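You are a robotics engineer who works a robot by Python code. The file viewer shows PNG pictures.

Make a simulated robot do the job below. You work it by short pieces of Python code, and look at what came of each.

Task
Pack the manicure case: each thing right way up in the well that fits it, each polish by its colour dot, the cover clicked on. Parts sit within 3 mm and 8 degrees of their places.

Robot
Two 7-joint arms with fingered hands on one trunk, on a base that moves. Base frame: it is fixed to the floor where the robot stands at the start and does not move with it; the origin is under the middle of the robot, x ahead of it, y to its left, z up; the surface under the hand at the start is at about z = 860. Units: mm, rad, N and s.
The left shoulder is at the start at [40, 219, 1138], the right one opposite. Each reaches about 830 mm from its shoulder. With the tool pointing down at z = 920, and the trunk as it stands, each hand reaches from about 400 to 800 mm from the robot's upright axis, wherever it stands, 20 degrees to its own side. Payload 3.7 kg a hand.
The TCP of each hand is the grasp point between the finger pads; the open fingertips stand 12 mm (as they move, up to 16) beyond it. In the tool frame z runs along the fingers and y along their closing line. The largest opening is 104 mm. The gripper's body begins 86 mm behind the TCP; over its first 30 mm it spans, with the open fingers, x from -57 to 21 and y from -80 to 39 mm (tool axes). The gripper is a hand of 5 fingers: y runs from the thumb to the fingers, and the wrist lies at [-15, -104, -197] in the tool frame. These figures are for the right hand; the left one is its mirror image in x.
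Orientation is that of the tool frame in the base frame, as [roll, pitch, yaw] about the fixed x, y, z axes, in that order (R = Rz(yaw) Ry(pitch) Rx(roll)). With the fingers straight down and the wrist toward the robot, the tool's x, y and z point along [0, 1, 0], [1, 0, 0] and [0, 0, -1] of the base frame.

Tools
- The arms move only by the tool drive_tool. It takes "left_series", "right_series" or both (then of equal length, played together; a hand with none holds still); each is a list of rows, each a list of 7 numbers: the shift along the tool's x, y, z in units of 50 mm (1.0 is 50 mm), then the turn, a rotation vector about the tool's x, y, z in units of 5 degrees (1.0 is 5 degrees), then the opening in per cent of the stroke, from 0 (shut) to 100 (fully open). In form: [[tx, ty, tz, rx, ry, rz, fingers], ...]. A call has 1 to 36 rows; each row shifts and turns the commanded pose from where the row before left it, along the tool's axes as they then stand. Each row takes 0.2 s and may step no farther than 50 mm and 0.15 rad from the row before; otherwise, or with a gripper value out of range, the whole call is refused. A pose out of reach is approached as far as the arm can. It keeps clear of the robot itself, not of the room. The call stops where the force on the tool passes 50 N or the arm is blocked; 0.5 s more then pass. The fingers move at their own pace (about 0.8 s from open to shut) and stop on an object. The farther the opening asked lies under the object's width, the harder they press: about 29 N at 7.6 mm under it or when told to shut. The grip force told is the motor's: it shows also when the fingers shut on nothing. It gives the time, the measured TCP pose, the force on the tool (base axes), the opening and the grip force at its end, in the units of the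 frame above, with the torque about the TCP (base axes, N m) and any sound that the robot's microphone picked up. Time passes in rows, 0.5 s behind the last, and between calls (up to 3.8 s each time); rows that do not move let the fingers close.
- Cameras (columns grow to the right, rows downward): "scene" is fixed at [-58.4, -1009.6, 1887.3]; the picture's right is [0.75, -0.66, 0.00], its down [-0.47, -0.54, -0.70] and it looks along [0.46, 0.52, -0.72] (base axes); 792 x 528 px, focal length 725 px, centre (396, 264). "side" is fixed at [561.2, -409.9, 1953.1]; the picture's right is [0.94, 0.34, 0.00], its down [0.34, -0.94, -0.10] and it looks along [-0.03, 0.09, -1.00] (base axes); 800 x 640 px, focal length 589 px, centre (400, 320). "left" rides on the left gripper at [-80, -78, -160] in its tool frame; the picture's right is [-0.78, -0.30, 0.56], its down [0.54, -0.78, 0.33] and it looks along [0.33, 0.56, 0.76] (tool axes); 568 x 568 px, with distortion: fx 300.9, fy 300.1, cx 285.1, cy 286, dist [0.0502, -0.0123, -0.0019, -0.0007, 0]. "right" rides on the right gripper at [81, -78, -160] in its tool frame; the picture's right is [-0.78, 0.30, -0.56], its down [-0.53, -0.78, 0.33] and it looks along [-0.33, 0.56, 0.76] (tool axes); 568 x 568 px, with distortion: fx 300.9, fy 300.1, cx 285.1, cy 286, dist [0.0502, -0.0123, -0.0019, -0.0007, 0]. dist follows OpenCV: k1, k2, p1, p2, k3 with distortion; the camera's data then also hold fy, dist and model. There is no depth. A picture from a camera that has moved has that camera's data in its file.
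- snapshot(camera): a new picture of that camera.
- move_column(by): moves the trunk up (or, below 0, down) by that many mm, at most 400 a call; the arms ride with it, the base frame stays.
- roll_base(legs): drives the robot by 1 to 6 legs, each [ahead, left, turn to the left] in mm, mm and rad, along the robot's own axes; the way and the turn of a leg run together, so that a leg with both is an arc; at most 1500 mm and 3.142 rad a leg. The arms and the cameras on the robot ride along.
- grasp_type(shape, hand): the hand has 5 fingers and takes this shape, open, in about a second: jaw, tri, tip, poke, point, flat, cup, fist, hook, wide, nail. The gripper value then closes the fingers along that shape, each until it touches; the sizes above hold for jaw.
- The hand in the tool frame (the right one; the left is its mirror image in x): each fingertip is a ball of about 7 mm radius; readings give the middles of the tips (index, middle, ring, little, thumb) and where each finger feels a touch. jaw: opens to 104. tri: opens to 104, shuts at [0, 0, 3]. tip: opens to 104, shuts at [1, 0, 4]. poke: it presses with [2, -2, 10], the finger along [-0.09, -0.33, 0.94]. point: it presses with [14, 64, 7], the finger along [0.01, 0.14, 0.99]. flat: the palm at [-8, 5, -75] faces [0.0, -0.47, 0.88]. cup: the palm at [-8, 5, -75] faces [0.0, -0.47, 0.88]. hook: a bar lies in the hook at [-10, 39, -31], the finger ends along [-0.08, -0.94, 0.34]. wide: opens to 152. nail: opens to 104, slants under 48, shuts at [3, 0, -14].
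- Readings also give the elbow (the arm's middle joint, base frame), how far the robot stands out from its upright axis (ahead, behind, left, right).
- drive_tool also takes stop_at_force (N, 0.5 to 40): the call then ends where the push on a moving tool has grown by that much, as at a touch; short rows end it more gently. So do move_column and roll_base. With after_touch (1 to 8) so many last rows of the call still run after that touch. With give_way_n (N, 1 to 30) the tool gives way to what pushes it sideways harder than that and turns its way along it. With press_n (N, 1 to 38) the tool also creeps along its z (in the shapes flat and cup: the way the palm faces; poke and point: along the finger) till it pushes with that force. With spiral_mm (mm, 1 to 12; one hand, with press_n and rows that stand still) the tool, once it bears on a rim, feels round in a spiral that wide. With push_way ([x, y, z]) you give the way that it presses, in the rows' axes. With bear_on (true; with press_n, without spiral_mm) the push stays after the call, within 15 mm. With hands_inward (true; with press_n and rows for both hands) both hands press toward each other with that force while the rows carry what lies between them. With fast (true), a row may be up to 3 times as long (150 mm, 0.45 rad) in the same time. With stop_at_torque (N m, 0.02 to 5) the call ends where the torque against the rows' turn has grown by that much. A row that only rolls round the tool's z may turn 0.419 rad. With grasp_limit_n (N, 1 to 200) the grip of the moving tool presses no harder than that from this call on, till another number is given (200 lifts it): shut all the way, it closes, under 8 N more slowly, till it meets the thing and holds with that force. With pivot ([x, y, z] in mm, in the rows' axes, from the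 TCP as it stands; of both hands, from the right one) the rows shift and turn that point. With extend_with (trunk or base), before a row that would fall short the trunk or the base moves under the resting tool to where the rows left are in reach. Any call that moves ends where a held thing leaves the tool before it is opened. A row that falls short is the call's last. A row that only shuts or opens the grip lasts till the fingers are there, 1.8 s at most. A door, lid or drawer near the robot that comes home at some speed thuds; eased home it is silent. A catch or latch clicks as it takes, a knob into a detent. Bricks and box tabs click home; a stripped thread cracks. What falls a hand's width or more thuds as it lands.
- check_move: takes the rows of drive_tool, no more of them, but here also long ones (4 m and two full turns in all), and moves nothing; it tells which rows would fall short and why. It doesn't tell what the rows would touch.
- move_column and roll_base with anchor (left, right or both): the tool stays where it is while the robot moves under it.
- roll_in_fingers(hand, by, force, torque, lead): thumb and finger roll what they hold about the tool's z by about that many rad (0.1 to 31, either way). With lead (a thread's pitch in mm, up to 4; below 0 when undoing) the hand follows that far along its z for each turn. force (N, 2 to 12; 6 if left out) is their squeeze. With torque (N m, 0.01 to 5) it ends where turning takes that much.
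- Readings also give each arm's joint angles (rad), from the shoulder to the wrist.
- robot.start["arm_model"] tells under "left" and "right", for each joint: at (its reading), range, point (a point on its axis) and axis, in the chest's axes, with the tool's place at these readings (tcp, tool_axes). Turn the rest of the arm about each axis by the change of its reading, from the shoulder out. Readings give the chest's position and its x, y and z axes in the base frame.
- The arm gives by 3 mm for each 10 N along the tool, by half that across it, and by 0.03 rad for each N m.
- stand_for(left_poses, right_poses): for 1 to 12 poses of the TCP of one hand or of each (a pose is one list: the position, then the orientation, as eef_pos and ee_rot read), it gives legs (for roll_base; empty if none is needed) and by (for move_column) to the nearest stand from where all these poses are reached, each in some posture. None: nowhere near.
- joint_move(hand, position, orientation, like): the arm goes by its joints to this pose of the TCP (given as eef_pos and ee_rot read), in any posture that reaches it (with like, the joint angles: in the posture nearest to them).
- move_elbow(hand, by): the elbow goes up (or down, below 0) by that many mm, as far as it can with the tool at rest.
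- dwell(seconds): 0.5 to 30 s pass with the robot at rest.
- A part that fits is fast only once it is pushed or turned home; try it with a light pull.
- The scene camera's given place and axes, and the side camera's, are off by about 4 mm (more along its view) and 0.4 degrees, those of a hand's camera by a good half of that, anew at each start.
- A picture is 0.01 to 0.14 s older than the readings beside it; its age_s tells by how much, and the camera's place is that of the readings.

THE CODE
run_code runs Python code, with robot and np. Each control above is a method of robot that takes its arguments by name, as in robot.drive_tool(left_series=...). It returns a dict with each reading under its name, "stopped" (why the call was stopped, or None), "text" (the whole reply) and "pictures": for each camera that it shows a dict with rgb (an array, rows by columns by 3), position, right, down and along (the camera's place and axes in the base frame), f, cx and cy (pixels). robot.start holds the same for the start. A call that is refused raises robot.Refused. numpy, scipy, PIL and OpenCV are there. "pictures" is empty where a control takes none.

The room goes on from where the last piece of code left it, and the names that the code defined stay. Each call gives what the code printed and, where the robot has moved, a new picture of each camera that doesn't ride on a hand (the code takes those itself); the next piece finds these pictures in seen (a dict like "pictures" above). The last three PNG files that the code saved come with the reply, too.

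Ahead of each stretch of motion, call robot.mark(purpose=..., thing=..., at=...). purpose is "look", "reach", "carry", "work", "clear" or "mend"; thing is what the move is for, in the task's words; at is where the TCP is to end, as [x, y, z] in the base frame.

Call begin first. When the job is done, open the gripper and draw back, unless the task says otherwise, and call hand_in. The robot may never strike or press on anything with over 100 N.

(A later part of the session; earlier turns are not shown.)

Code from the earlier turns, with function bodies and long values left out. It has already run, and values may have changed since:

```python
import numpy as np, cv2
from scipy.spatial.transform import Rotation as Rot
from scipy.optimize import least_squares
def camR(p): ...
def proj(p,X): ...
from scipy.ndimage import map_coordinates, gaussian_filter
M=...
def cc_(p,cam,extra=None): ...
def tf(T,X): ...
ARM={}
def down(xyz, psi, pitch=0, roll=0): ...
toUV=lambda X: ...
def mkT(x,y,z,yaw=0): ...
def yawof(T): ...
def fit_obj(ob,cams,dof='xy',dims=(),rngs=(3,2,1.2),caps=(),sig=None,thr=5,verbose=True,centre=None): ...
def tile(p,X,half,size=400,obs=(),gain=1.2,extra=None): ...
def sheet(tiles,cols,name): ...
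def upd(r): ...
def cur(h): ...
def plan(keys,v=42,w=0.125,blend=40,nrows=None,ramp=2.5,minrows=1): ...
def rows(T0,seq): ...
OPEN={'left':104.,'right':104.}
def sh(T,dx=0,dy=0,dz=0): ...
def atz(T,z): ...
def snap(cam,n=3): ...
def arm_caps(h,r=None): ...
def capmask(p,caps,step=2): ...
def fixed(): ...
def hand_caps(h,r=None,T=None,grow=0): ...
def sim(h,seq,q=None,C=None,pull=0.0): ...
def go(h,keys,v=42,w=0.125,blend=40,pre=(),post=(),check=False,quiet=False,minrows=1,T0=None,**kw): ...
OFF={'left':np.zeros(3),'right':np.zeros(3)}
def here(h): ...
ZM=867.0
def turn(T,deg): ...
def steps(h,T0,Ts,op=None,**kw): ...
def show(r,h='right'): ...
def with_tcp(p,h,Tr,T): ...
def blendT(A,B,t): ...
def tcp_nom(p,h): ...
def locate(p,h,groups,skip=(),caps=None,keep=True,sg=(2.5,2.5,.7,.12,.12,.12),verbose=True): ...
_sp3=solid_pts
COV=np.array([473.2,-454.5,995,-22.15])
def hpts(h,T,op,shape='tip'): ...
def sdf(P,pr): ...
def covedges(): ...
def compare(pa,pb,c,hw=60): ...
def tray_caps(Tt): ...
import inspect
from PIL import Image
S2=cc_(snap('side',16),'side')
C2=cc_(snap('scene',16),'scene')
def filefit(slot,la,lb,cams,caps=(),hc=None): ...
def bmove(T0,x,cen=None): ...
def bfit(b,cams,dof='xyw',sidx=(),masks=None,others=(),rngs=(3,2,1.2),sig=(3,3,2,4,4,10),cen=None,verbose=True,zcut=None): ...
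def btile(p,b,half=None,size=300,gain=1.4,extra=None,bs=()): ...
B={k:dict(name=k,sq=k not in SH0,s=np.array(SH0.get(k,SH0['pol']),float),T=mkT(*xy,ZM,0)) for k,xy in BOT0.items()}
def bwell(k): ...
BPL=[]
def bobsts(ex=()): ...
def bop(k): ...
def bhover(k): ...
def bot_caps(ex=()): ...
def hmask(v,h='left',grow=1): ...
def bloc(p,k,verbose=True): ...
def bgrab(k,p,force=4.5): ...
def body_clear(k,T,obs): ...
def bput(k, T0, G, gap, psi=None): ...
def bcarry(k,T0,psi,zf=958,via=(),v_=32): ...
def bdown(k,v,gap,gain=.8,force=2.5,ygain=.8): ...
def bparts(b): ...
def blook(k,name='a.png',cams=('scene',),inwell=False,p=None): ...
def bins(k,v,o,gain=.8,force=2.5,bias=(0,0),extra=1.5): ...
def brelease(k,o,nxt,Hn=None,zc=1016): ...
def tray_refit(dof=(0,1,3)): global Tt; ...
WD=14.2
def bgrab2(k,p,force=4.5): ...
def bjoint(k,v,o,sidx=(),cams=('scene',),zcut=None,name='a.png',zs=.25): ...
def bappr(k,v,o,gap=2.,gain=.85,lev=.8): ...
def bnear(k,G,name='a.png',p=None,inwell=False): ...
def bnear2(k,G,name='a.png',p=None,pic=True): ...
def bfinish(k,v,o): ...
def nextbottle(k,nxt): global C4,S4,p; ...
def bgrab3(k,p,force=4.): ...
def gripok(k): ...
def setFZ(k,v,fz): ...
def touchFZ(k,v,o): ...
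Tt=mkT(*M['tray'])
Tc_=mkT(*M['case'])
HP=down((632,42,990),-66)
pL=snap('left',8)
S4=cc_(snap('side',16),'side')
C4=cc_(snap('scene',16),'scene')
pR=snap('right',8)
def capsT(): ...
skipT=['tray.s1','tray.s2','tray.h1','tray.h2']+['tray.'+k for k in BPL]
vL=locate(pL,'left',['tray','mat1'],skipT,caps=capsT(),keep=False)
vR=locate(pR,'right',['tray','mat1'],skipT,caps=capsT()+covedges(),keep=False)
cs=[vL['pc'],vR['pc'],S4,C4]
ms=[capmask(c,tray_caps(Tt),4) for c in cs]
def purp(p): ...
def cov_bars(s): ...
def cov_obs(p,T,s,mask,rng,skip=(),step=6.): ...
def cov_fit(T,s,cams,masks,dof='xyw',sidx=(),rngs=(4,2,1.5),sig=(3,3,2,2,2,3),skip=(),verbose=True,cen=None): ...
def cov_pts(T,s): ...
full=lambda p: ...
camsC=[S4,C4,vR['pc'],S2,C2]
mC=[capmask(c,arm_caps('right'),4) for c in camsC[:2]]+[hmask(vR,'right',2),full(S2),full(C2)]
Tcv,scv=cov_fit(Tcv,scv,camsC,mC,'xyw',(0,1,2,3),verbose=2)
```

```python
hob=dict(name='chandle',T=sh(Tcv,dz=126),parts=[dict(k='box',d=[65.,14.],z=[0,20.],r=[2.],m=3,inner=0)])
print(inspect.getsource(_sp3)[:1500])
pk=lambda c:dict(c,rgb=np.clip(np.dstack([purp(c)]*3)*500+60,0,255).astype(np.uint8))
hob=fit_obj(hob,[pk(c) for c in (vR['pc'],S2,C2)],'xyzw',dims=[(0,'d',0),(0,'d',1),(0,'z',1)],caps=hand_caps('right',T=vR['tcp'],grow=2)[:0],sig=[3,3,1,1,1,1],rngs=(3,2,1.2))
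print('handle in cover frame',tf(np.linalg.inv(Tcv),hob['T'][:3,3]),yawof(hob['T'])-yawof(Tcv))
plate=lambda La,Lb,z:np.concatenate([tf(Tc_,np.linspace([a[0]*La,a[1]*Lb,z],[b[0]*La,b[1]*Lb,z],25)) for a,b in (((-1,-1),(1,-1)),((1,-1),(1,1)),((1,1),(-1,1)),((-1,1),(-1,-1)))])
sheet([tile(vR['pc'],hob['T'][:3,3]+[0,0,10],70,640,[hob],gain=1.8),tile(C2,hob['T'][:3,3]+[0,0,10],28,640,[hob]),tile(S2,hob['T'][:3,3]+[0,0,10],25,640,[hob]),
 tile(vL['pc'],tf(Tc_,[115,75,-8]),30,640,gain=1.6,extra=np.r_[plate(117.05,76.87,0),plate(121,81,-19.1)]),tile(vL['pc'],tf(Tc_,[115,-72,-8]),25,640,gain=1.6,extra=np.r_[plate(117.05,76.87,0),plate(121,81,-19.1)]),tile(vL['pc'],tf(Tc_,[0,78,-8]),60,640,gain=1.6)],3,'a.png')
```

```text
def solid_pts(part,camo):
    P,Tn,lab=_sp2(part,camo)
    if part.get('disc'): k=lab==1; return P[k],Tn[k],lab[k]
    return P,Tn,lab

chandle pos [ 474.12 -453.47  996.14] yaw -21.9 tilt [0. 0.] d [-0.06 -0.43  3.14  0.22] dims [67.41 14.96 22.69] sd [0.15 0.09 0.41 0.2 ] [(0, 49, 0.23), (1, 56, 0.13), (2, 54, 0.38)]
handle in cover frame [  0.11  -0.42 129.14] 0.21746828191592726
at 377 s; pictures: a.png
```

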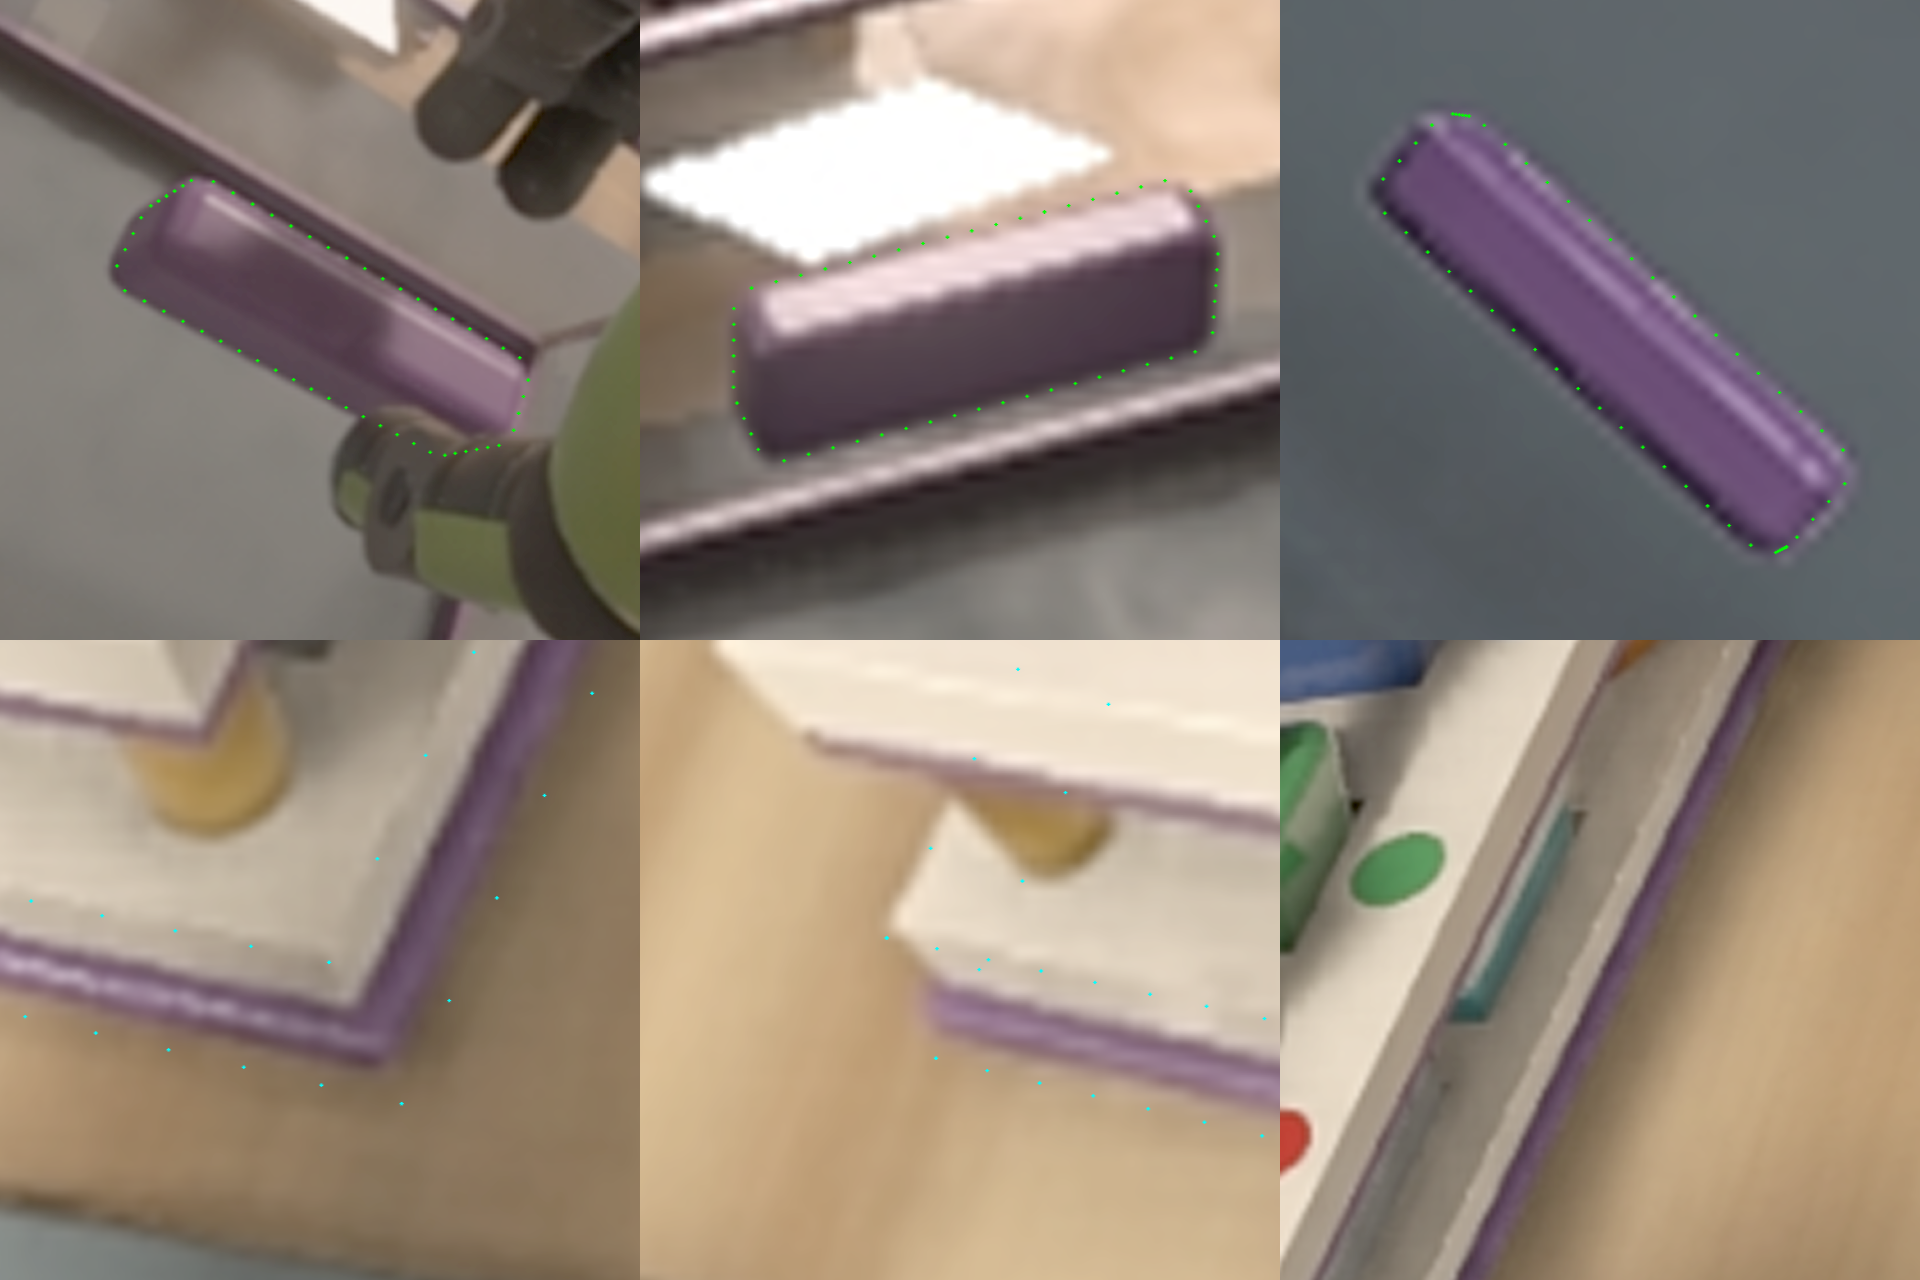

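```python
h='right'
Tp=down([*Tcv[:2,3],1009.8],yawof(Tcv)+90); Tp[:3,3]+=Tp[:3,1]*.45
TcW=Tc_@mkT(0,0,866-M['case'][2],180)
GC=np.linalg.inv(Tp)@Tcv
def ckeys(T0,G,zb=1001):
    Tc0=T0@G; A=sh(Tc0,dz=35); Bk=atz(turn(Tc0,-18),zb-4); Ck=atz(blendT(Bk,TcW,.5),zb+2); Dk=atz(TcW,zb)
    return [(T@np.linalg.inv(G),0) for T in (A,Bk,Ck,Dk)]
def cov_clear(T,obs):
    t=np.linspace(-1,1,25); xy=np.r_[np.c_[t*121.5,np.full(25,82)],np.c_[t*121.5,np.full(25,-82)],np.c_[np.full(25,121.5),t*82],np.c_[np.full(25,-121.5),t*82]]
    P=tf(T,np.concatenate([np.c_[xy,np.full(100,z)] for z in(0,40,80,126)])); dd={k:sdf(P,pr).min() for k,pr in obs.items()}; k=min(dd,key=dd.get); return round(float(dd[k]),1),k
obsC=bobsts(); obsC['case']=('box',Tc_,[241,161],-19,0)
seq=plan([(Tp,0)]+ckeys(Tp,GC),v=28,w=.1,blend=45); o_=sim(h,seq)
PL,RL=hpts('left',here('left'),34,'tip')
for (T,_),a in zip(seq,o_):
    Tk=T@GC; box=('box',Tk,[243,164],0,127); print(toUV(Tk[:3,3]).round(),round(Tk[2,3]),round(yawof(Tk)),cov_clear(Tk,obsC),'arm %.0f'%min((sdf(np.linspace(a[3],a[2],12),box)-52).min(),(sdf(np.linspace(a[2],a[4],8),box)-58).min()),'left %.0f'%(sdf(PL,box)-RL).min(),'elb %.0f'%a[2][2],'err %.1f'%a[1],'m %.2f'%np.minimum(a[0]-ARM[h]['lo'],ARM[h]['hi']-a[0]).min())
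print(robot.check_move(right_series=rows(vR['tcp'],[(sh(Tp,dz=20),36),(Tp,36)]+seq))['text'][:200])
robot.mark(purpose='reach',thing='cover',at=list(map(float,Tp[:3,3])))
T1=sh(Tp,dz=2); r=go(h,[(T1,36)],v=25,T0=vR['tcp'])
p=snap(h,6)
def hloc(p):
    Tr=tcp_nom(p,h); Tl=cur(h); T=blendT(Tr,Tl,.4); v=dict(p=p,tcp=T,pc=with_tcp(p,h,Tr,T))
    T2,_=cov_fit(sh(Tcv,-OFF[h][0],-OFF[h][1],0),scv,[v['pc']],[hmask(v,h,2)],'xyzw',sig=(2,2,.6,1,1,.2))
    T=Tcv@np.linalg.inv(T2)@T; OFF[h]=T[:3,3]-Tl[:3,3]; return dict(p=p,tcp=T,pc=with_tcp(p,h,Tr,T))
v1=hloc(p); print('to go in tool',(Tp-v1['tcp'])[:3,3]@Tp[:3,:3],np.degrees(Rot.from_matrix(Tp[:3,:3]@v1['tcp'][:3,:3].T).as_rotvec()),r.get('right_touch'))
Image.fromarray(tile(v1['pc'],hob['T'][:3,3]+[0,0,10],90,900,[hob],gain=1.8)).save('a.png')
```

```text
[ 610. -241.] 873 -22 (67.8, 'case') arm 153 left 389 elb 1159 err 0.0 m 0.58
[ 610. -241.] 889 -22 (68.5, 'case') arm 148 left 389 elb 1165 err 0.0 m 0.55
[ 610. -241.] 914 -23 (77.2, 'case') arm 143 left 389 elb 1175 err 0.0 m 0.52
[ 610. -241.] 939 -29 (80.9, 'tray') arm 143 left 384 elb 1185 err 0.0 m 0.53
[ 610. -239.] 967 -35 (79.2, 'tray') arm 142 left 374 elb 1197 err 0.0 m 0.53
[ 610. -229.] 987 -40 (77.7, 'tray') arm 143 left 352 elb 1206 err 0.0 m 0.55
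[ 609. -216.] 995 -46 (61.2, 'yellow.cap') arm 146 left 330 elb 1210 err 0.0 m 0.59
[ 608. -199.] 999 -52 (37.8, 'yellow.cap') arm 149 left 304 elb 1214 err 0.0 m 0.63
[ 608. -179.] 1000 -57 (20.7, 'yellow.cap') arm 151 left 276 elb 1218 err 0.0 m 0.66
[ 607. -159.] 1001 -63 (15.1, 'fileB') arm 152 left 250 elb 1223 err 0.0 m 0.67
[ 606. -139.] 1001 -69 (15.3, 'fileB') arm 153 left 225 elb 1228 err 0.0 m 0.67
[ 605. -119.] 1002 -74 (16.0, 'fileA') arm 152 left 203 elb 1235 err 0.0 m 0.65
[604. -99.] 1002 -80 (18.5, 'fileA') arm 151 left 183 elb 1241 err 0.0 m 0.61
[603. -78.] 1003 -86 (24.3, 'top.cap') arm 150 left 165 elb 1248 err 0.0 m 0.57
[602. -58.] 1002 -91 (22.8, 'green.cap') arm 147 left 150 elb 1255 err 0.0 m 0.51
[602. -38.] 1002 -97 (19.2, 'rem.cap') arm 142 left 138 elb 1262 err 0.0 m 0.46
[601. -18.] 1002 -103 (18.9, 'rem.cap') arm 139 left 124 elb 1268 err 0.0 m 0.40
[600.   2.] 1002 -108 (22.0, 'red.cap') arm 138 left 106 elb 1274 err 0.0 m 0.34
[599.  22.] 1001 -114 (31.4, 'red.cap') arm 137 left 87 elb 1279 err 0.0 m 0.29
[599.  34.] 1001 -117 (33.9, 'fileB') arm 137 left 75 elb 1281 err 0.0 m 0.26
[599.  38.] 1001 -118 (31.2, 'fileB') arm 137 left 70 elb 1282 err 0.0 m 0.25
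every row is in reach
right fingertips at the last pose, as now bent (base frame): [[595.0, -197.0, 1140.0], [588.0, -211.0, 1140.0], [551.0, -211.0, 1200.0], [545.0, -220.0, 1206.0], [546.0, -180.0, 
t=378.4 right [ 475.16 -451.   1012.89] psi 67.8 zax [-0.07  0.13] F [-0.3, 0.2, 0.6] open 32.2 grip 0.0 elb [ 160. -575. 1159.] stop: None
    rows 4 err [0.82 1.62 1.09] [ 0.13  0.07 -0.06]
  cover [ 474.41 -454.71  866.76] yaw -22.05 tilt [0. 0.] [(106, 0.25)]
to go in tool [ 0.45 -2.85  2.46] [-0.1  -0.03  0.17] None
at 378 s; pictures: scene, side, a.png
```

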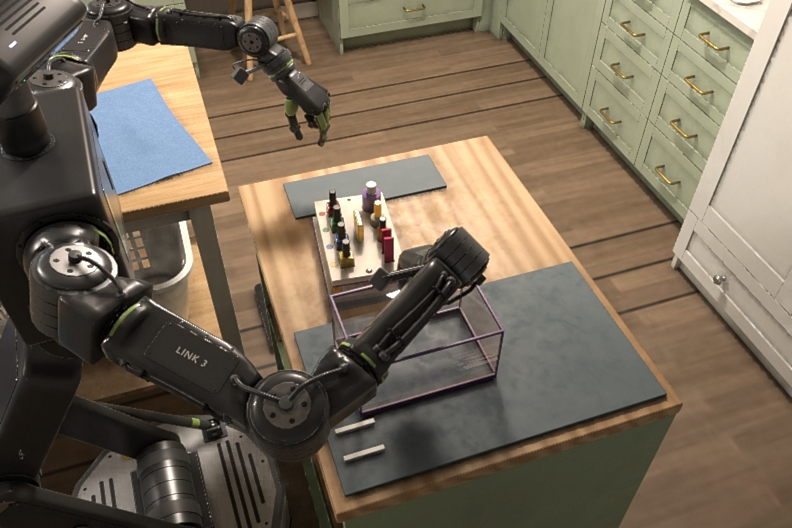

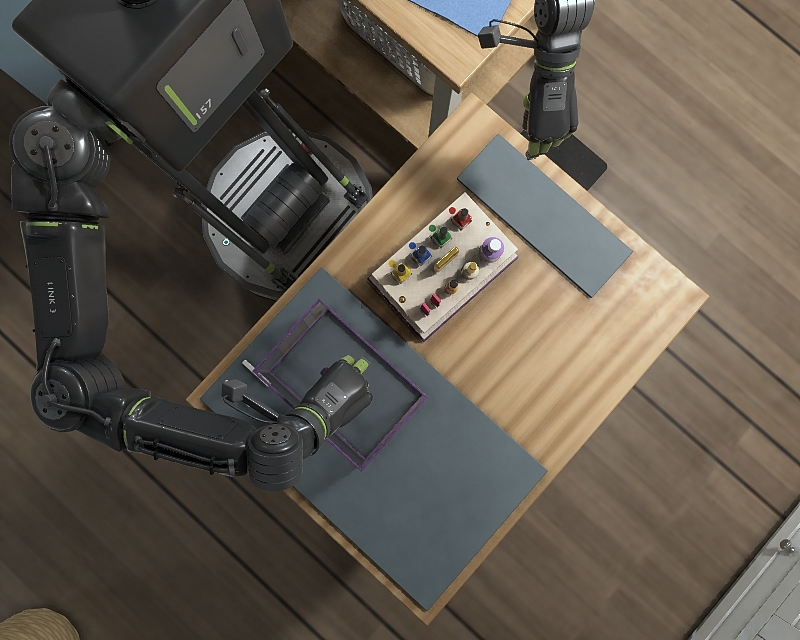

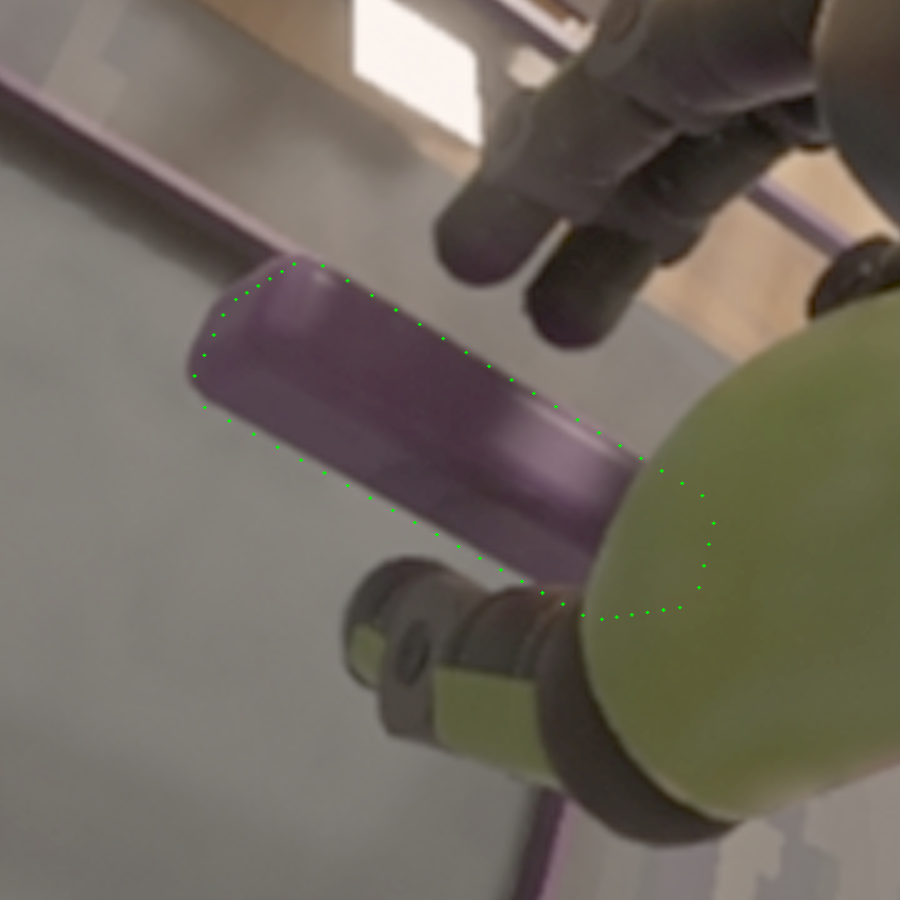

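```python
T0=v1['tcp']; T2=atz(Tp,1010.8); T2[:2,3]=T0[:2,3]+.85*(Tp[:2,3]-T0[:2,3])
r=upd(robot.drive_tool(right_series=rows(T0,[(T2,36),(T2,36),(T2,0)]),grasp_limit_n=22)); OPEN[h]=0; show(r,h); print(r['right_fingertips'])
pgC=snap(h,6); S5=cc_(snap('side',10),'side'); C5=cc_(snap('scene',10),'scene')
Tcv2,_=cov_fit(Tcv,scv,[S5,C5],[capmask(c,arm_caps('right'),4) for c in (S5,C5)],'xyw'); Tcv=Tcv2
vg=hloc(pgC); GC=np.linalg.inv(vg['tcp'])@Tcv; print(GC[:3,3],vg['tcp'][:3,3])
Image.fromarray(tile(vg['pc'],hob['T'][:3,3]+[0,0,10],90,900,[hob],gain=1.8)).save('a.png')
```

```text
t=380.4 right [ 474.43 -452.25 1008.96] psi 68.4 zax [-0.02  0.11] F [0.8, 0.2, -0.4] open 8.9 grip 22.2 elb [ 161. -578. 1158.] stop: None
    ['right_mean force: [0.08, 0.07, -0.09]', 'right_touch: [[8.3, 9.0, 3.5], [-7.7, 9.2, 4.6], -, -, [0.0, -6.5, 3.1]]']
[[7.8, 12.4, 3.8], [-8.7, 13.3, 3.4], [-25.1, -7.3, -61.0], [-36.3, -7.7, -66.7], [0.3, -11.9, 2.6]]
  cover [ 474.18 -453.06  867.  ] yaw -22.09 tilt [0. 0.] [(86, 0.12), (91, 0.17)]
  cover [ 474.96 -453.96  867.48] yaw -22.01 tilt [0. 0.] [(101, 0.41)]
[ -0.75   0.11 143.28] [ 473.55 -453.32 1010.28]
at 380 s; pictures: scene, side, a.png
```

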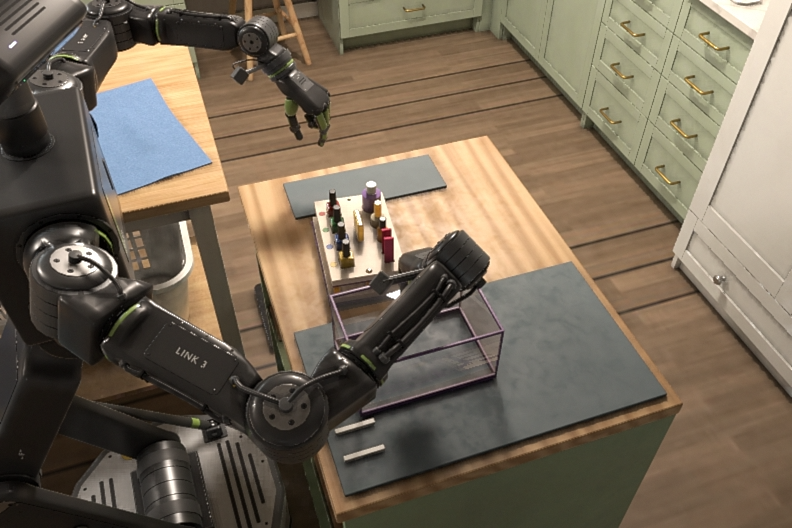

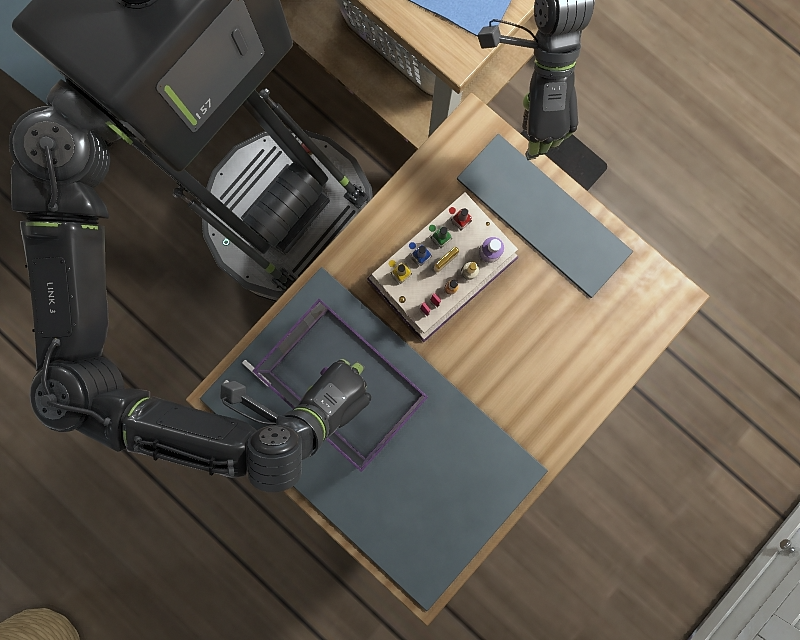

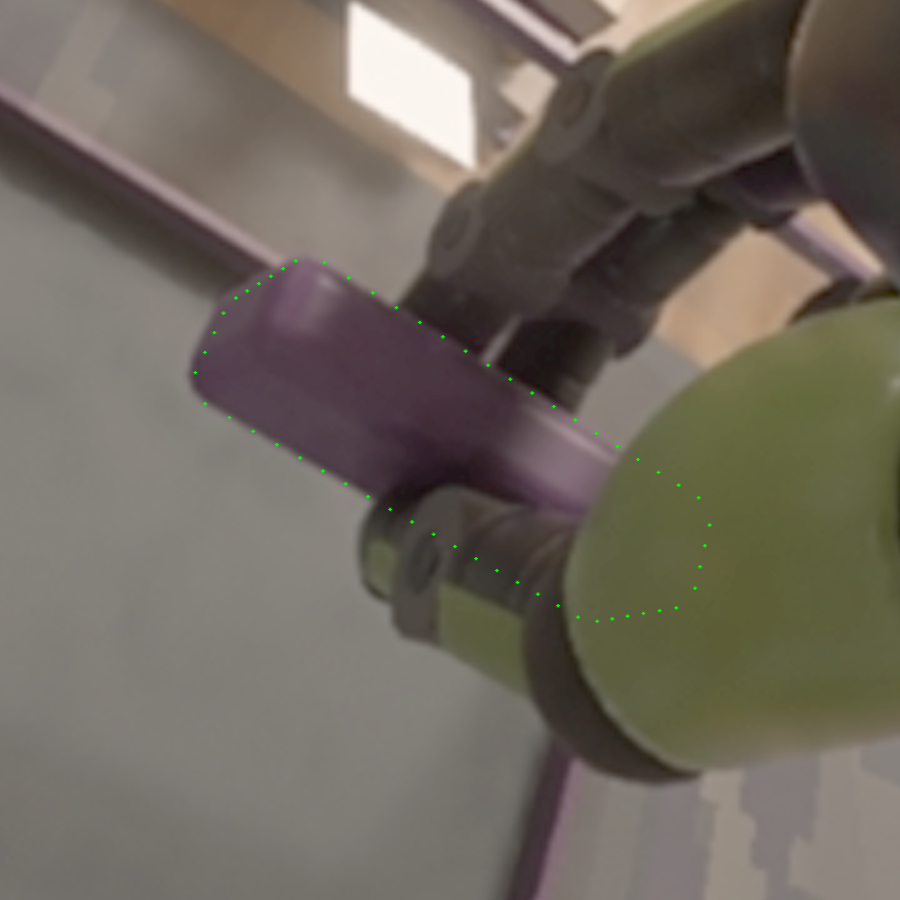

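```python
robot.mark(purpose='carry',thing='cover',at=list(map(float,(TcW@np.linalg.inv(GC))[:3,3])))
T0=vg['tcp']; r=steps(h,T0,[sh(T0,dz=z) for z in (4,13,25,35)])
def cov_hand(G,p=None,verbose=True):
    p=p or snap('right',5); Tr=tcp_nom(p,'right'); v=dict(p=p,tcp=Tr,pc=cc_(p,'right'))
    T,_=cov_fit(Tr@G,scv,[v['pc']],[hmask(v,'right',2)],'xyzrpw',rngs=(7,4,2,1.5),sig=(1.5,1.5,1,2,2,3),cen=Tr[:3,3],verbose=verbose); G2=np.linalg.inv(Tr)@T
    print('   in hand',tf(G2,[0,0,140]),'change',np.degrees(Rot.from_matrix(G2[:3,:3]@G[:3,:3].T).as_rotvec())); return G2,p
G0,_=cov_hand(GC,pgC); G1,p=cov_hand(G0)
sheet(compare(pgC,p,(220,380),180),3,'a.png')
```

```text
t=381.7 right [ 474.35 -454.72 1045.38] psi 68.3 zax [-0.02  0.11] F [-0.4, 0.0, -3.8] open 8.8 grip 21.9 elb [ 166. -574. 1167.] stop: None
    ['right_touch: [[7.3, 9.2, 4.1], [-8.2, 9.0, 3.9], -, -, [0.0, -7.2, 2.7]]']
  cover [ 474.59 -454.05  868.78] yaw -22.12 tilt [-0.23 -0.74] [(102, 0.29)]
   in hand [-0.66 -1.43  2.5 ] change [-0.74  0.03  0.07]
  cover [ 474.96 -457.4   903.41] yaw -22.44 tilt [ 0.02 -0.33] [(109, 0.13)]
   in hand [-0.72 -2.22  2.45] change [0.34 0.14 0.28]
at 382 s; pictures: scene, side, a.png
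```

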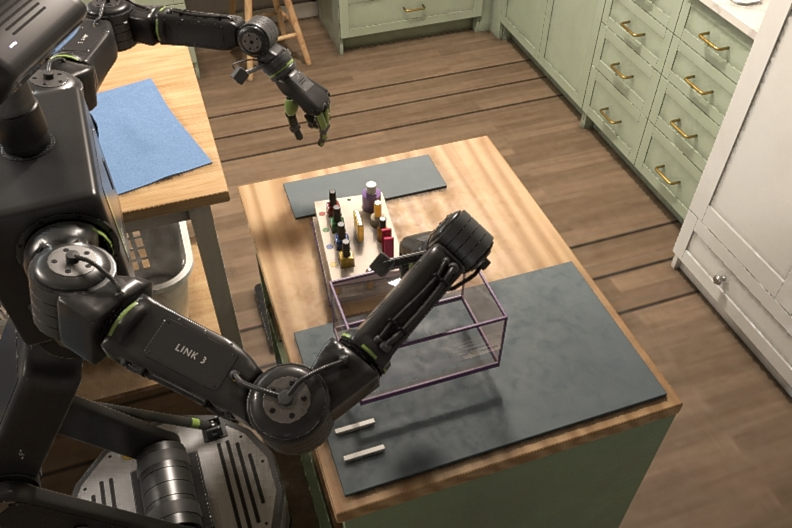

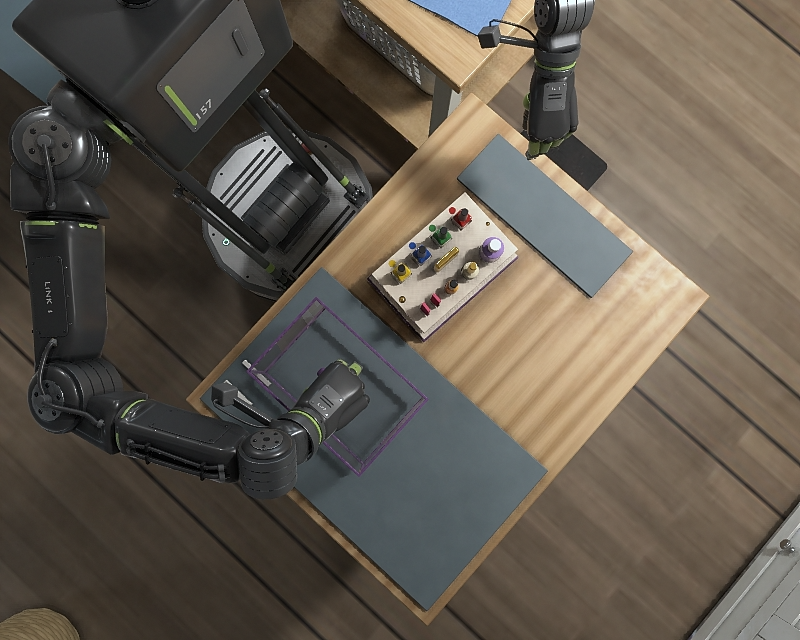

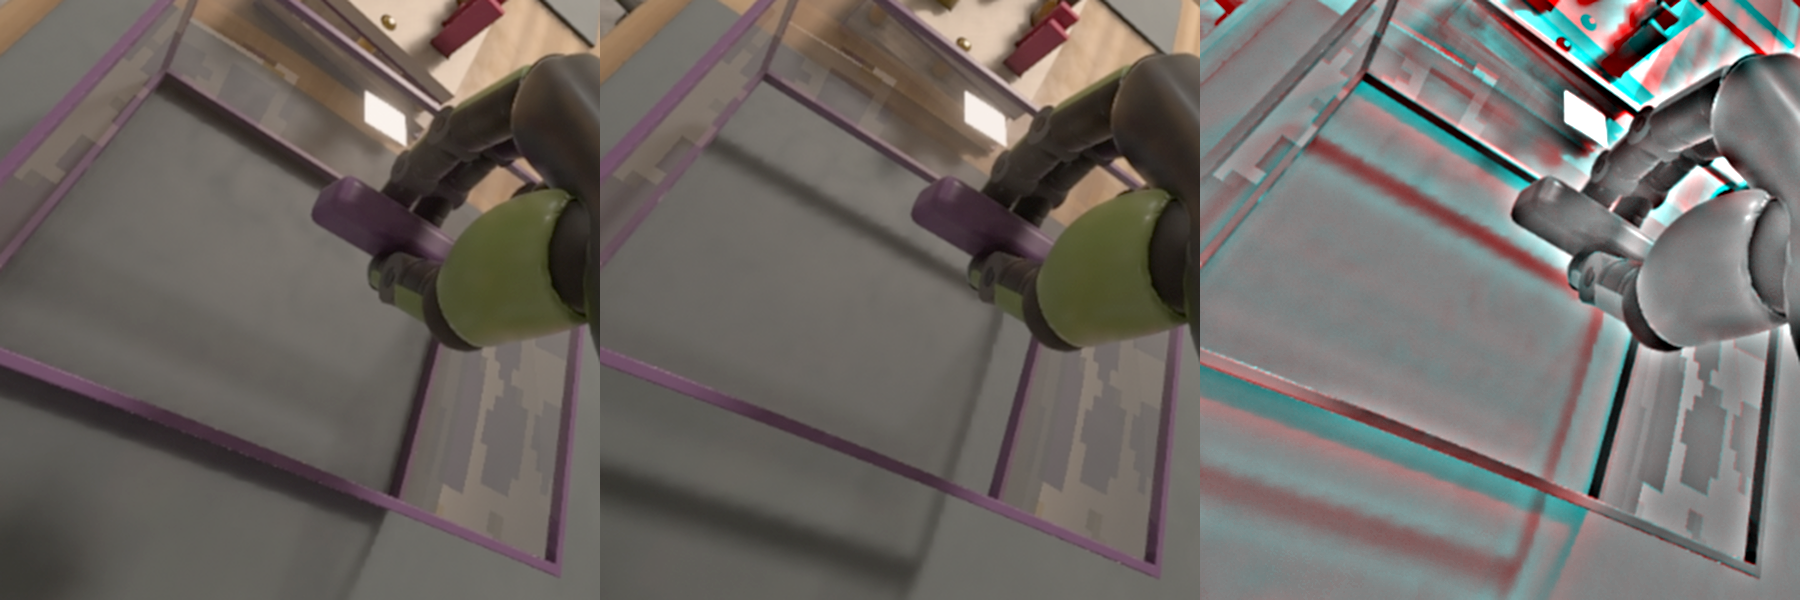

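```python
T0=here(h); Tc0=T0@GC; zb=1008
Bk=atz(turn(Tc0,-18),zb-3); Ck=atz(blendT(Bk,TcW,.5),zb+2); Dk=atz(TcW,zb-2)
seq=plan([(T0,0)]+[(T@np.linalg.inv(GC),0) for T in (Bk,Ck,Dk)],v=28,w=.1,blend=45)
print(min(cov_clear(T@GC,obsC) for T,_ in seq)); t=robot.check_move(right_series=rows(T0,seq))['text']; print(len(seq),t[:40])
if 'every row is in reach' in t:
    r=upd(robot.drive_tool(right_series=rows(T0,seq))); show(r,h); print((here(h)-seq[-1][0])[:3,3])
    G2,p=cov_hand(G1); pL=snap('left',6)
    sheet([cv2.resize(a['rgb'],(950,950),interpolation=cv2.INTER_LANCZOS4) for a in (p,pL)],2,'a.png')
```

```text
(22.1, 'fileB')
20 every row is in reach
right fingertips a
t=386.8 right [ 568.15 -191.52 1148.88] psi -27.9 zax [ 0.33 -0.3 ] F [-0.4, 0.2, -4.5] open 8.2 grip 22.1 elb [ 329. -409. 1293.] stop: None
    ['right_touch: [[8.8, 8.5, 5.4], [-7.9, 9.1, 3.9], -, -, [-0.1, -7.0, 3.0]]']
[-0.1  -1.11 -0.4 ]
  cover [ 567.57 -189.2  1006.65] yaw -117.85 tilt [-0.41 -0.26] [(112, 0.09)]
   in hand [-0.26 -2.02  3.03] change [ 0.34  0.52 -0.69]
at 387 s; pictures: scene, side, a.png
```

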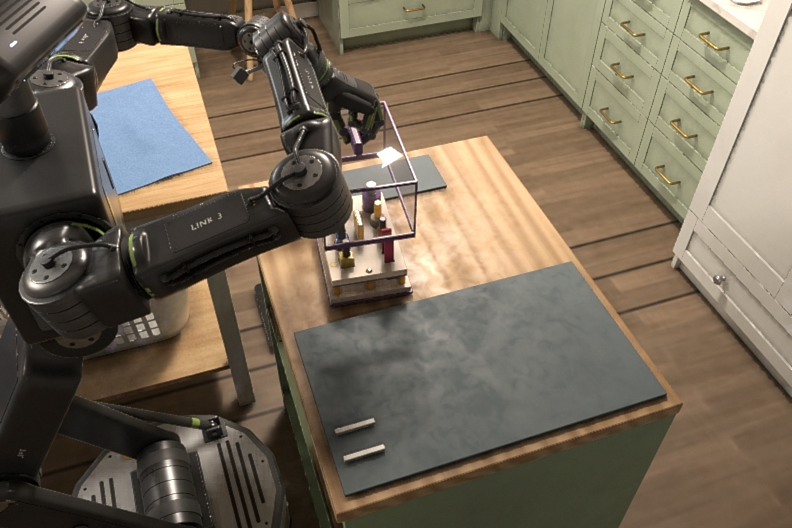

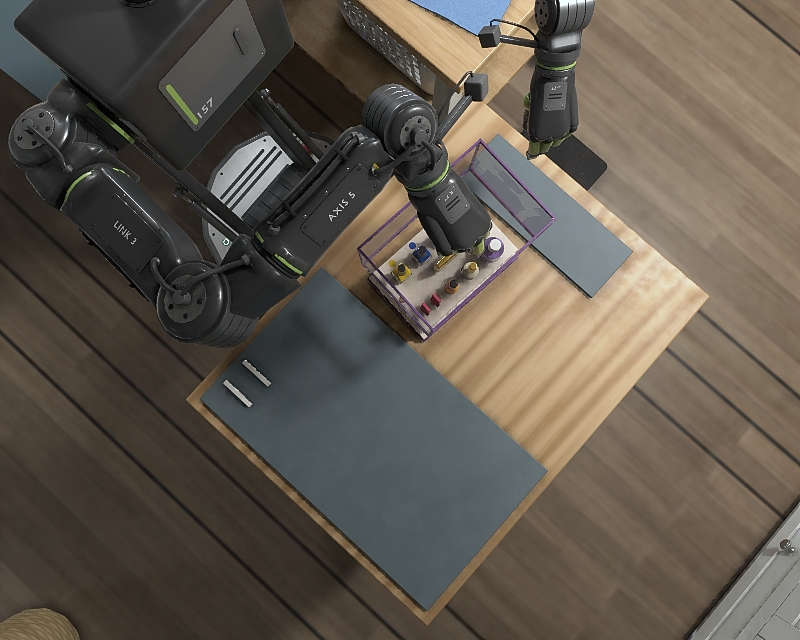

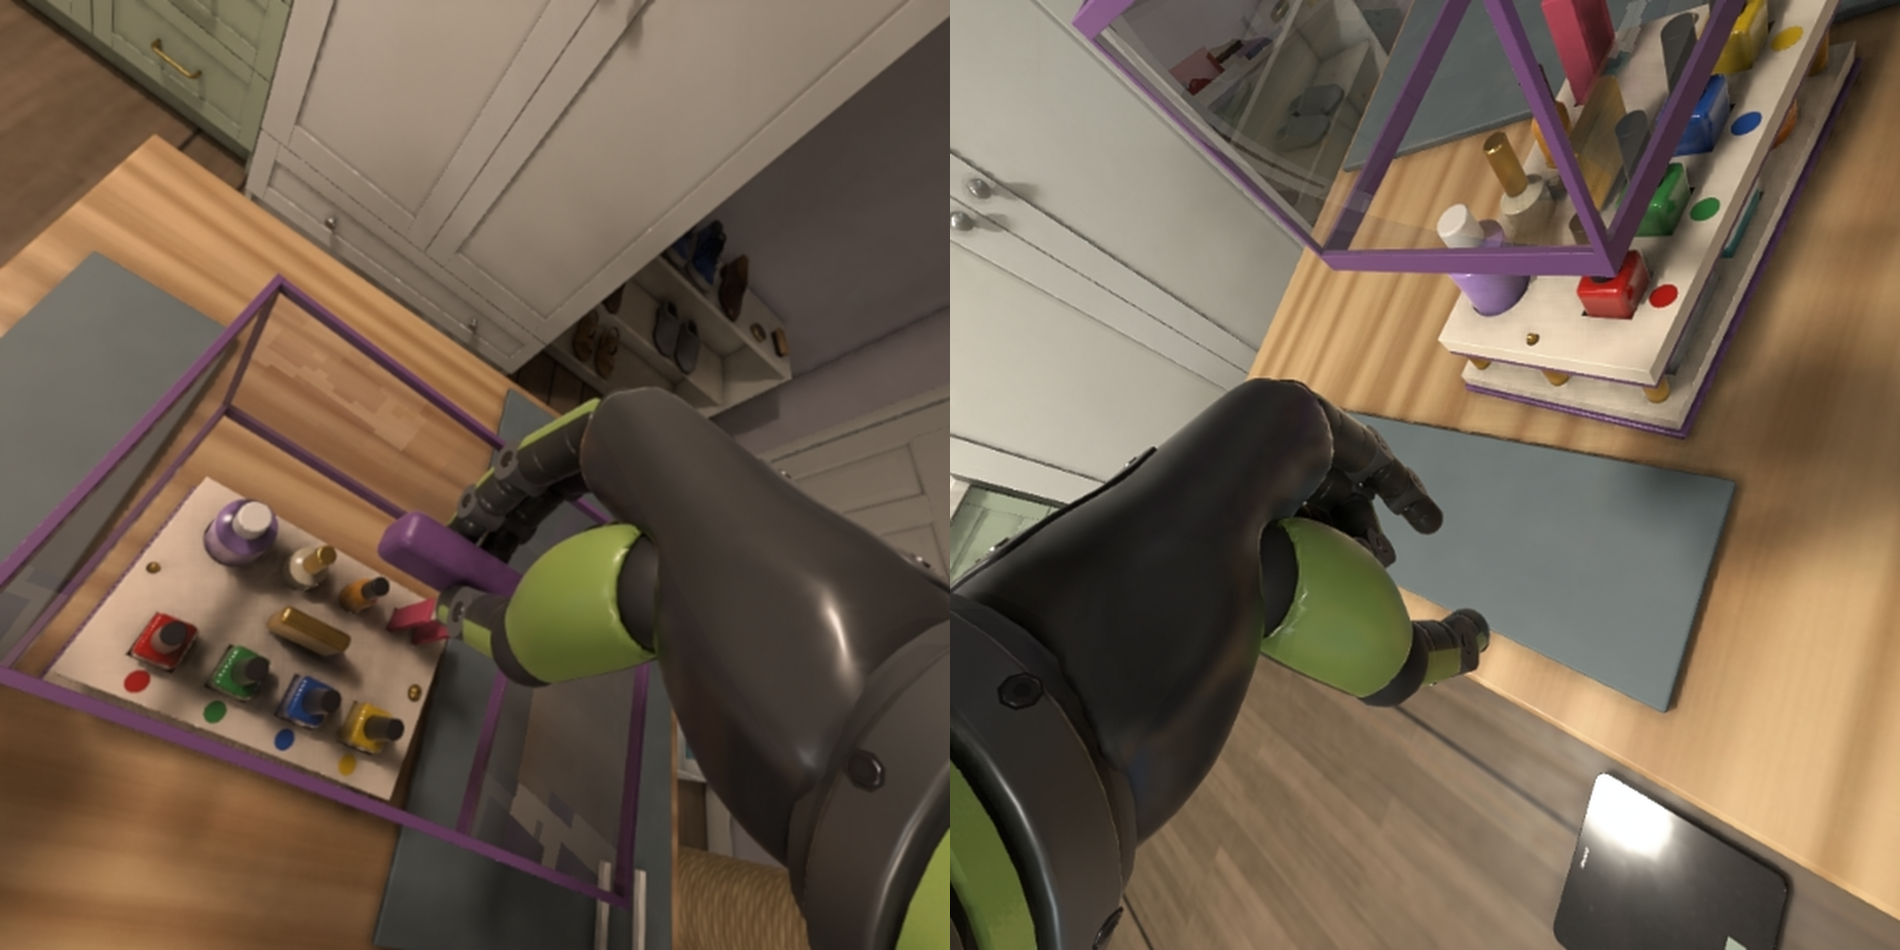

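```python
def cerr(T,nm=''):
    D=np.linalg.inv(Tc_)@T@mkT(0,0,0,180); cs_=np.array([tf(D,[sx*119,sy*79,0]) for sx,sy in ((1,1),(1,-1),(-1,1),(-1,-1))])
    print('  ',nm,'vs case: a,b %.2f %.2f'%tuple(D[:2,3]),'z %.1f'%T[2,3],'yaw %.2f'%yawof(D),'tilt',np.degrees(D[:2,2]),'corner z',(cs_[:,2]+M['case'][2]).round(1))
def bar_caps(T): return [(tf(T,a),tf(T,b),5) for a,b in cov_bars(scv).values()]
def clook(G,fit_s=False,pic='a.png'):
    G,p=cov_hand(G,verbose=False); Tk=here('right')@G
    pL=snap('left',6); S_=cc_(snap('side',10),'side'); C_=cc_(snap('scene',10),'scene')
    vR=locate(p,'right',['tray','mat1'],skipT,caps=capsT()+bar_caps(Tk)+[(tf(Tk,[-28,0,140]),tf(Tk,[28,0,140]),17)],keep=False,verbose=False)
    vl=locate(pL,'left',['tray','mat1'],skipT,caps=capsT()+bar_caps(Tk),keep=False,verbose=False)
    Th=vR['tcp']@G; cerr(Th,'right cam')
    cs=[S_,C_,vl['pc']]; ms=[capmask(c,arm_caps('right')+bot_caps()[4:6]+tray_caps(Tt)[2:],4) for c in cs]
    Tf,_=cov_fit(Th,scv,cs,ms,'xyzrpw',sig=(2,2,2,.6,.6,.6),verbose=False); cerr(Tf,'others   ')
    Ta,s=cov_fit(Tf,scv,cs+[vR['pc']],ms+[hmask(vR,'right',2)],'xyzrpw',(0,1,2) if fit_s else (),rngs=(2,1.5),sig=(2,2,2,.6,.6,.6)); cerr(Ta,'all      ')
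    if pic: sheet([tile(vl['pc'],tf(Tc_,[40,20,20]),150,950,gain=1.4,extra=cov_pts(Ta,s)),tile(vR['pc'],tf(Tc_,[20,10,30]),175,950,gain=1.6,extra=cov_pts(Ta,s))],2,pic)
    return dict(G=G,Ta=Ta,Th=Th,Tf=Tf,vR=vR,vl=vl,S=S_,C=C_,s=s)
c1=clook(G2,True)
```

```text
in hand [-0.23 -1.81  3.14] change [ 0.05 -0.01 -0.01]
   right cam vs case: a,b 1.19 1.72 z 1007.1 yaw 0.50 tilt [-0.39  0.22] corner z [1007.5 1008.2 1005.9 1006.6]
   others    vs case: a,b 1.39 0.21 z 1006.1 yaw 0.49 tilt [-0.07  0.05] corner z [1006.2 1006.3 1005.9 1006. ]
  cover [ 568.72 -189.59 1006.07] yaw -117.79 tilt [ 0.22 -0.36] s [118.94  79.1    6.05 123.98] [(125, 0.11), (69, 0.21), (45, 0.33), (113, 0.09)]
   all       vs case: a,b 1.44 0.46 z 1006.1 yaw 0.59 tilt [-0.21 -0.36] corner z [1007.  1006.  1006.1 1005.1]
at 387 s; pictures: a.png
```

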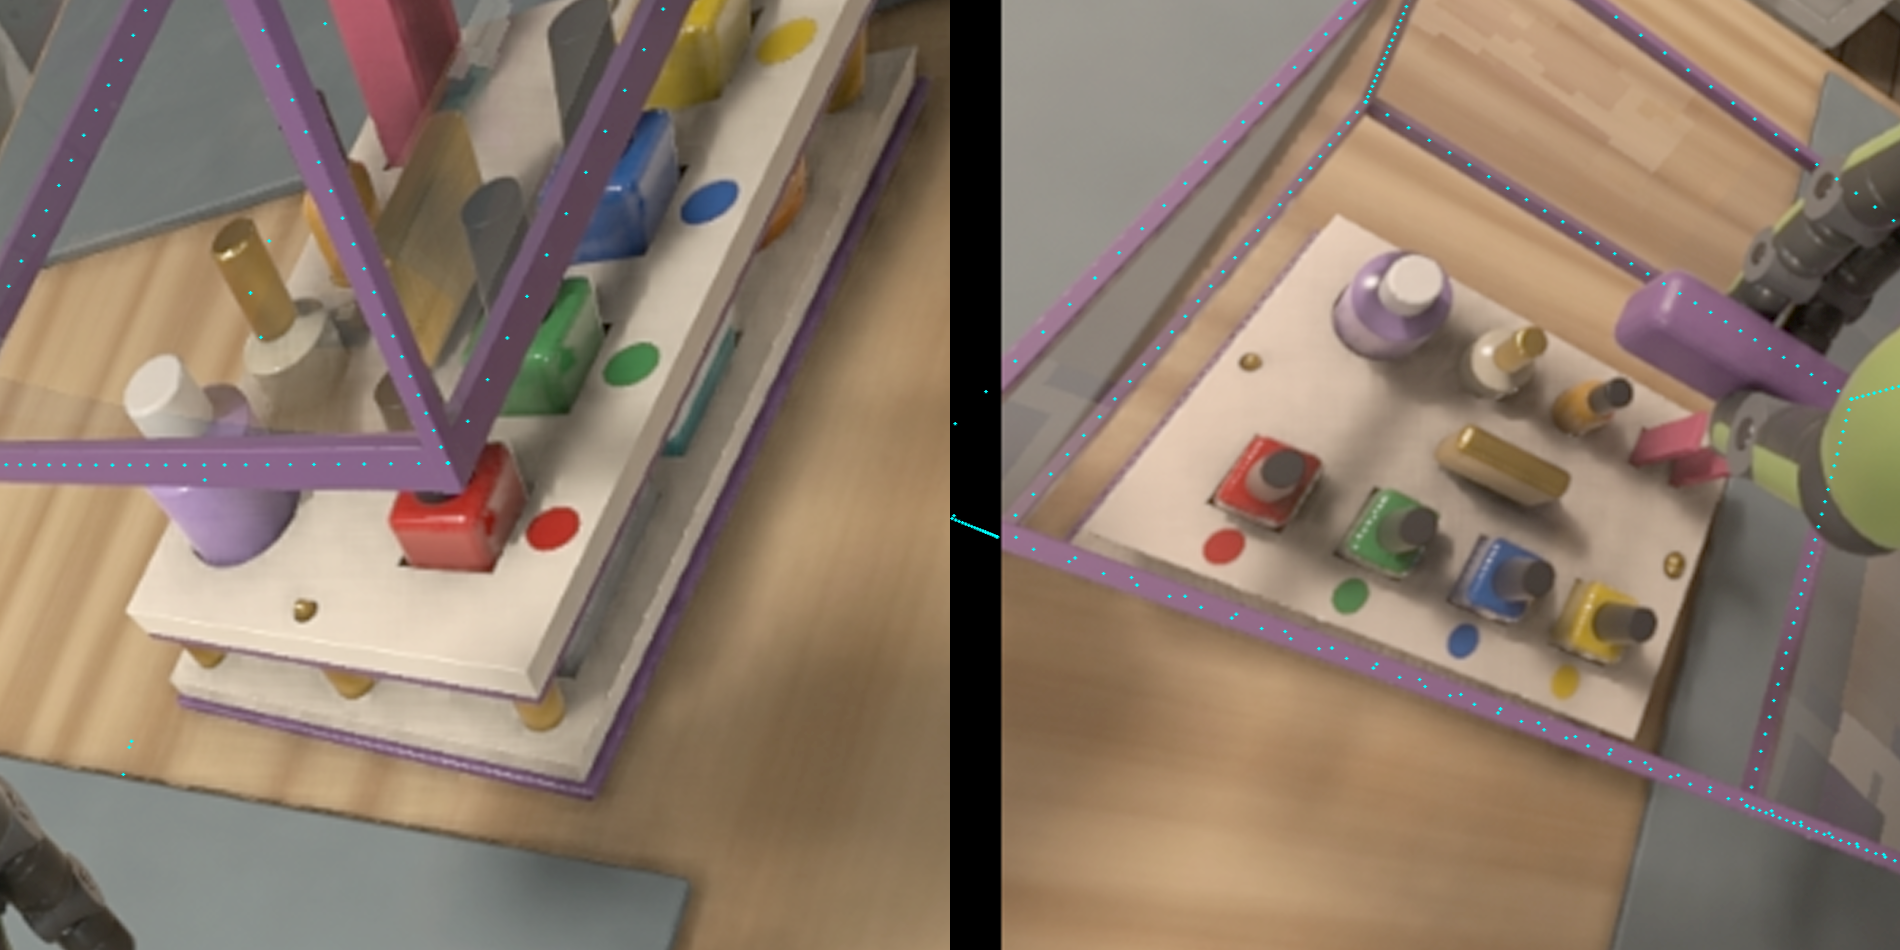

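```python
scv=np.array([119.0,79.2,5.9,124.0])
def cmove(c,z,gain=.85,v_=22,force=None,lev=.7,bias=(0,0)):
    Ta=c['Ta']; T0=c['vR']['tcp']; G=np.linalg.inv(T0)@Ta; W=atz(TcW,z); W[:3,3]+=Tc_[:3,0]*bias[0]+Tc_[:3,1]*bias[1]
    rv=Rot.from_matrix(W[:3,:3]@Ta[:3,:3].T).as_rotvec()*[lev,lev,gain]; Tn=Ta.copy(); Tn[:3,:3]=Rot.from_rotvec(rv).as_matrix()@Ta[:3,:3]; Tn[:2,3]+=gain*(W[:2,3]-Ta[:2,3]); Tn[2,3]=z
    T1=Tn@np.linalg.inv(G); dz=T0[2,3]-T1[2,3]
    seq=plan([(T0,0),(atz(T1,T0[2,3]-min(dz*.5,25)),0),(T1,0)],v=v_,w=.05,blend=10,minrows=3)
    r=steps('right',T0,[T for T,_ in seq],**({'stop_at_force':force} if force else {})); print('   rows',len(seq)); return r
r=cmove(c1,932); c2=clook(c1['G'])
```

```text
t=388.3 right [ 566.66 -190.72 1075.9 ] psi -28.4 zax [ 0.1  -0.38] F [0.3, 0.7, -4.5] open 8.1 grip 21.9 elb [ 331. -417. 1250.] stop: None
    ['right_touch: [[9.1, 9.0, 3.6], [-8.3, 9.0, 5.0], -, -, [-0.6, -7.3, 3.6]]']
   rows 6
   in hand [-0.04 -2.14  2.99] change [-0.44 -0.35 -0.14]
   right cam vs case: a,b -1.53 1.64 z 933.5 yaw 0.15 tilt [0.07 0.63] corner z [932.5 934.3 932.8 934.6]
   others    vs case: a,b -2.41 0.22 z 933.3 yaw 0.06 tilt [0.5  0.16] corner z [932.1 932.5 934.2 934.6]
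  cover [ 567.41 -192.34  932.92] yaw -118.16 tilt [0.09 0.21] [(124, 0.38), (68, 0.27), (134, 0.48), (111, 0.38)]
   all       vs case: a,b -1.60 0.31 z 932.9 yaw 0.22 tilt [0.23 0.02] corner z [932.4 932.5 933.4 933.4]
at 388 s; pictures: scene, side, a.png
```

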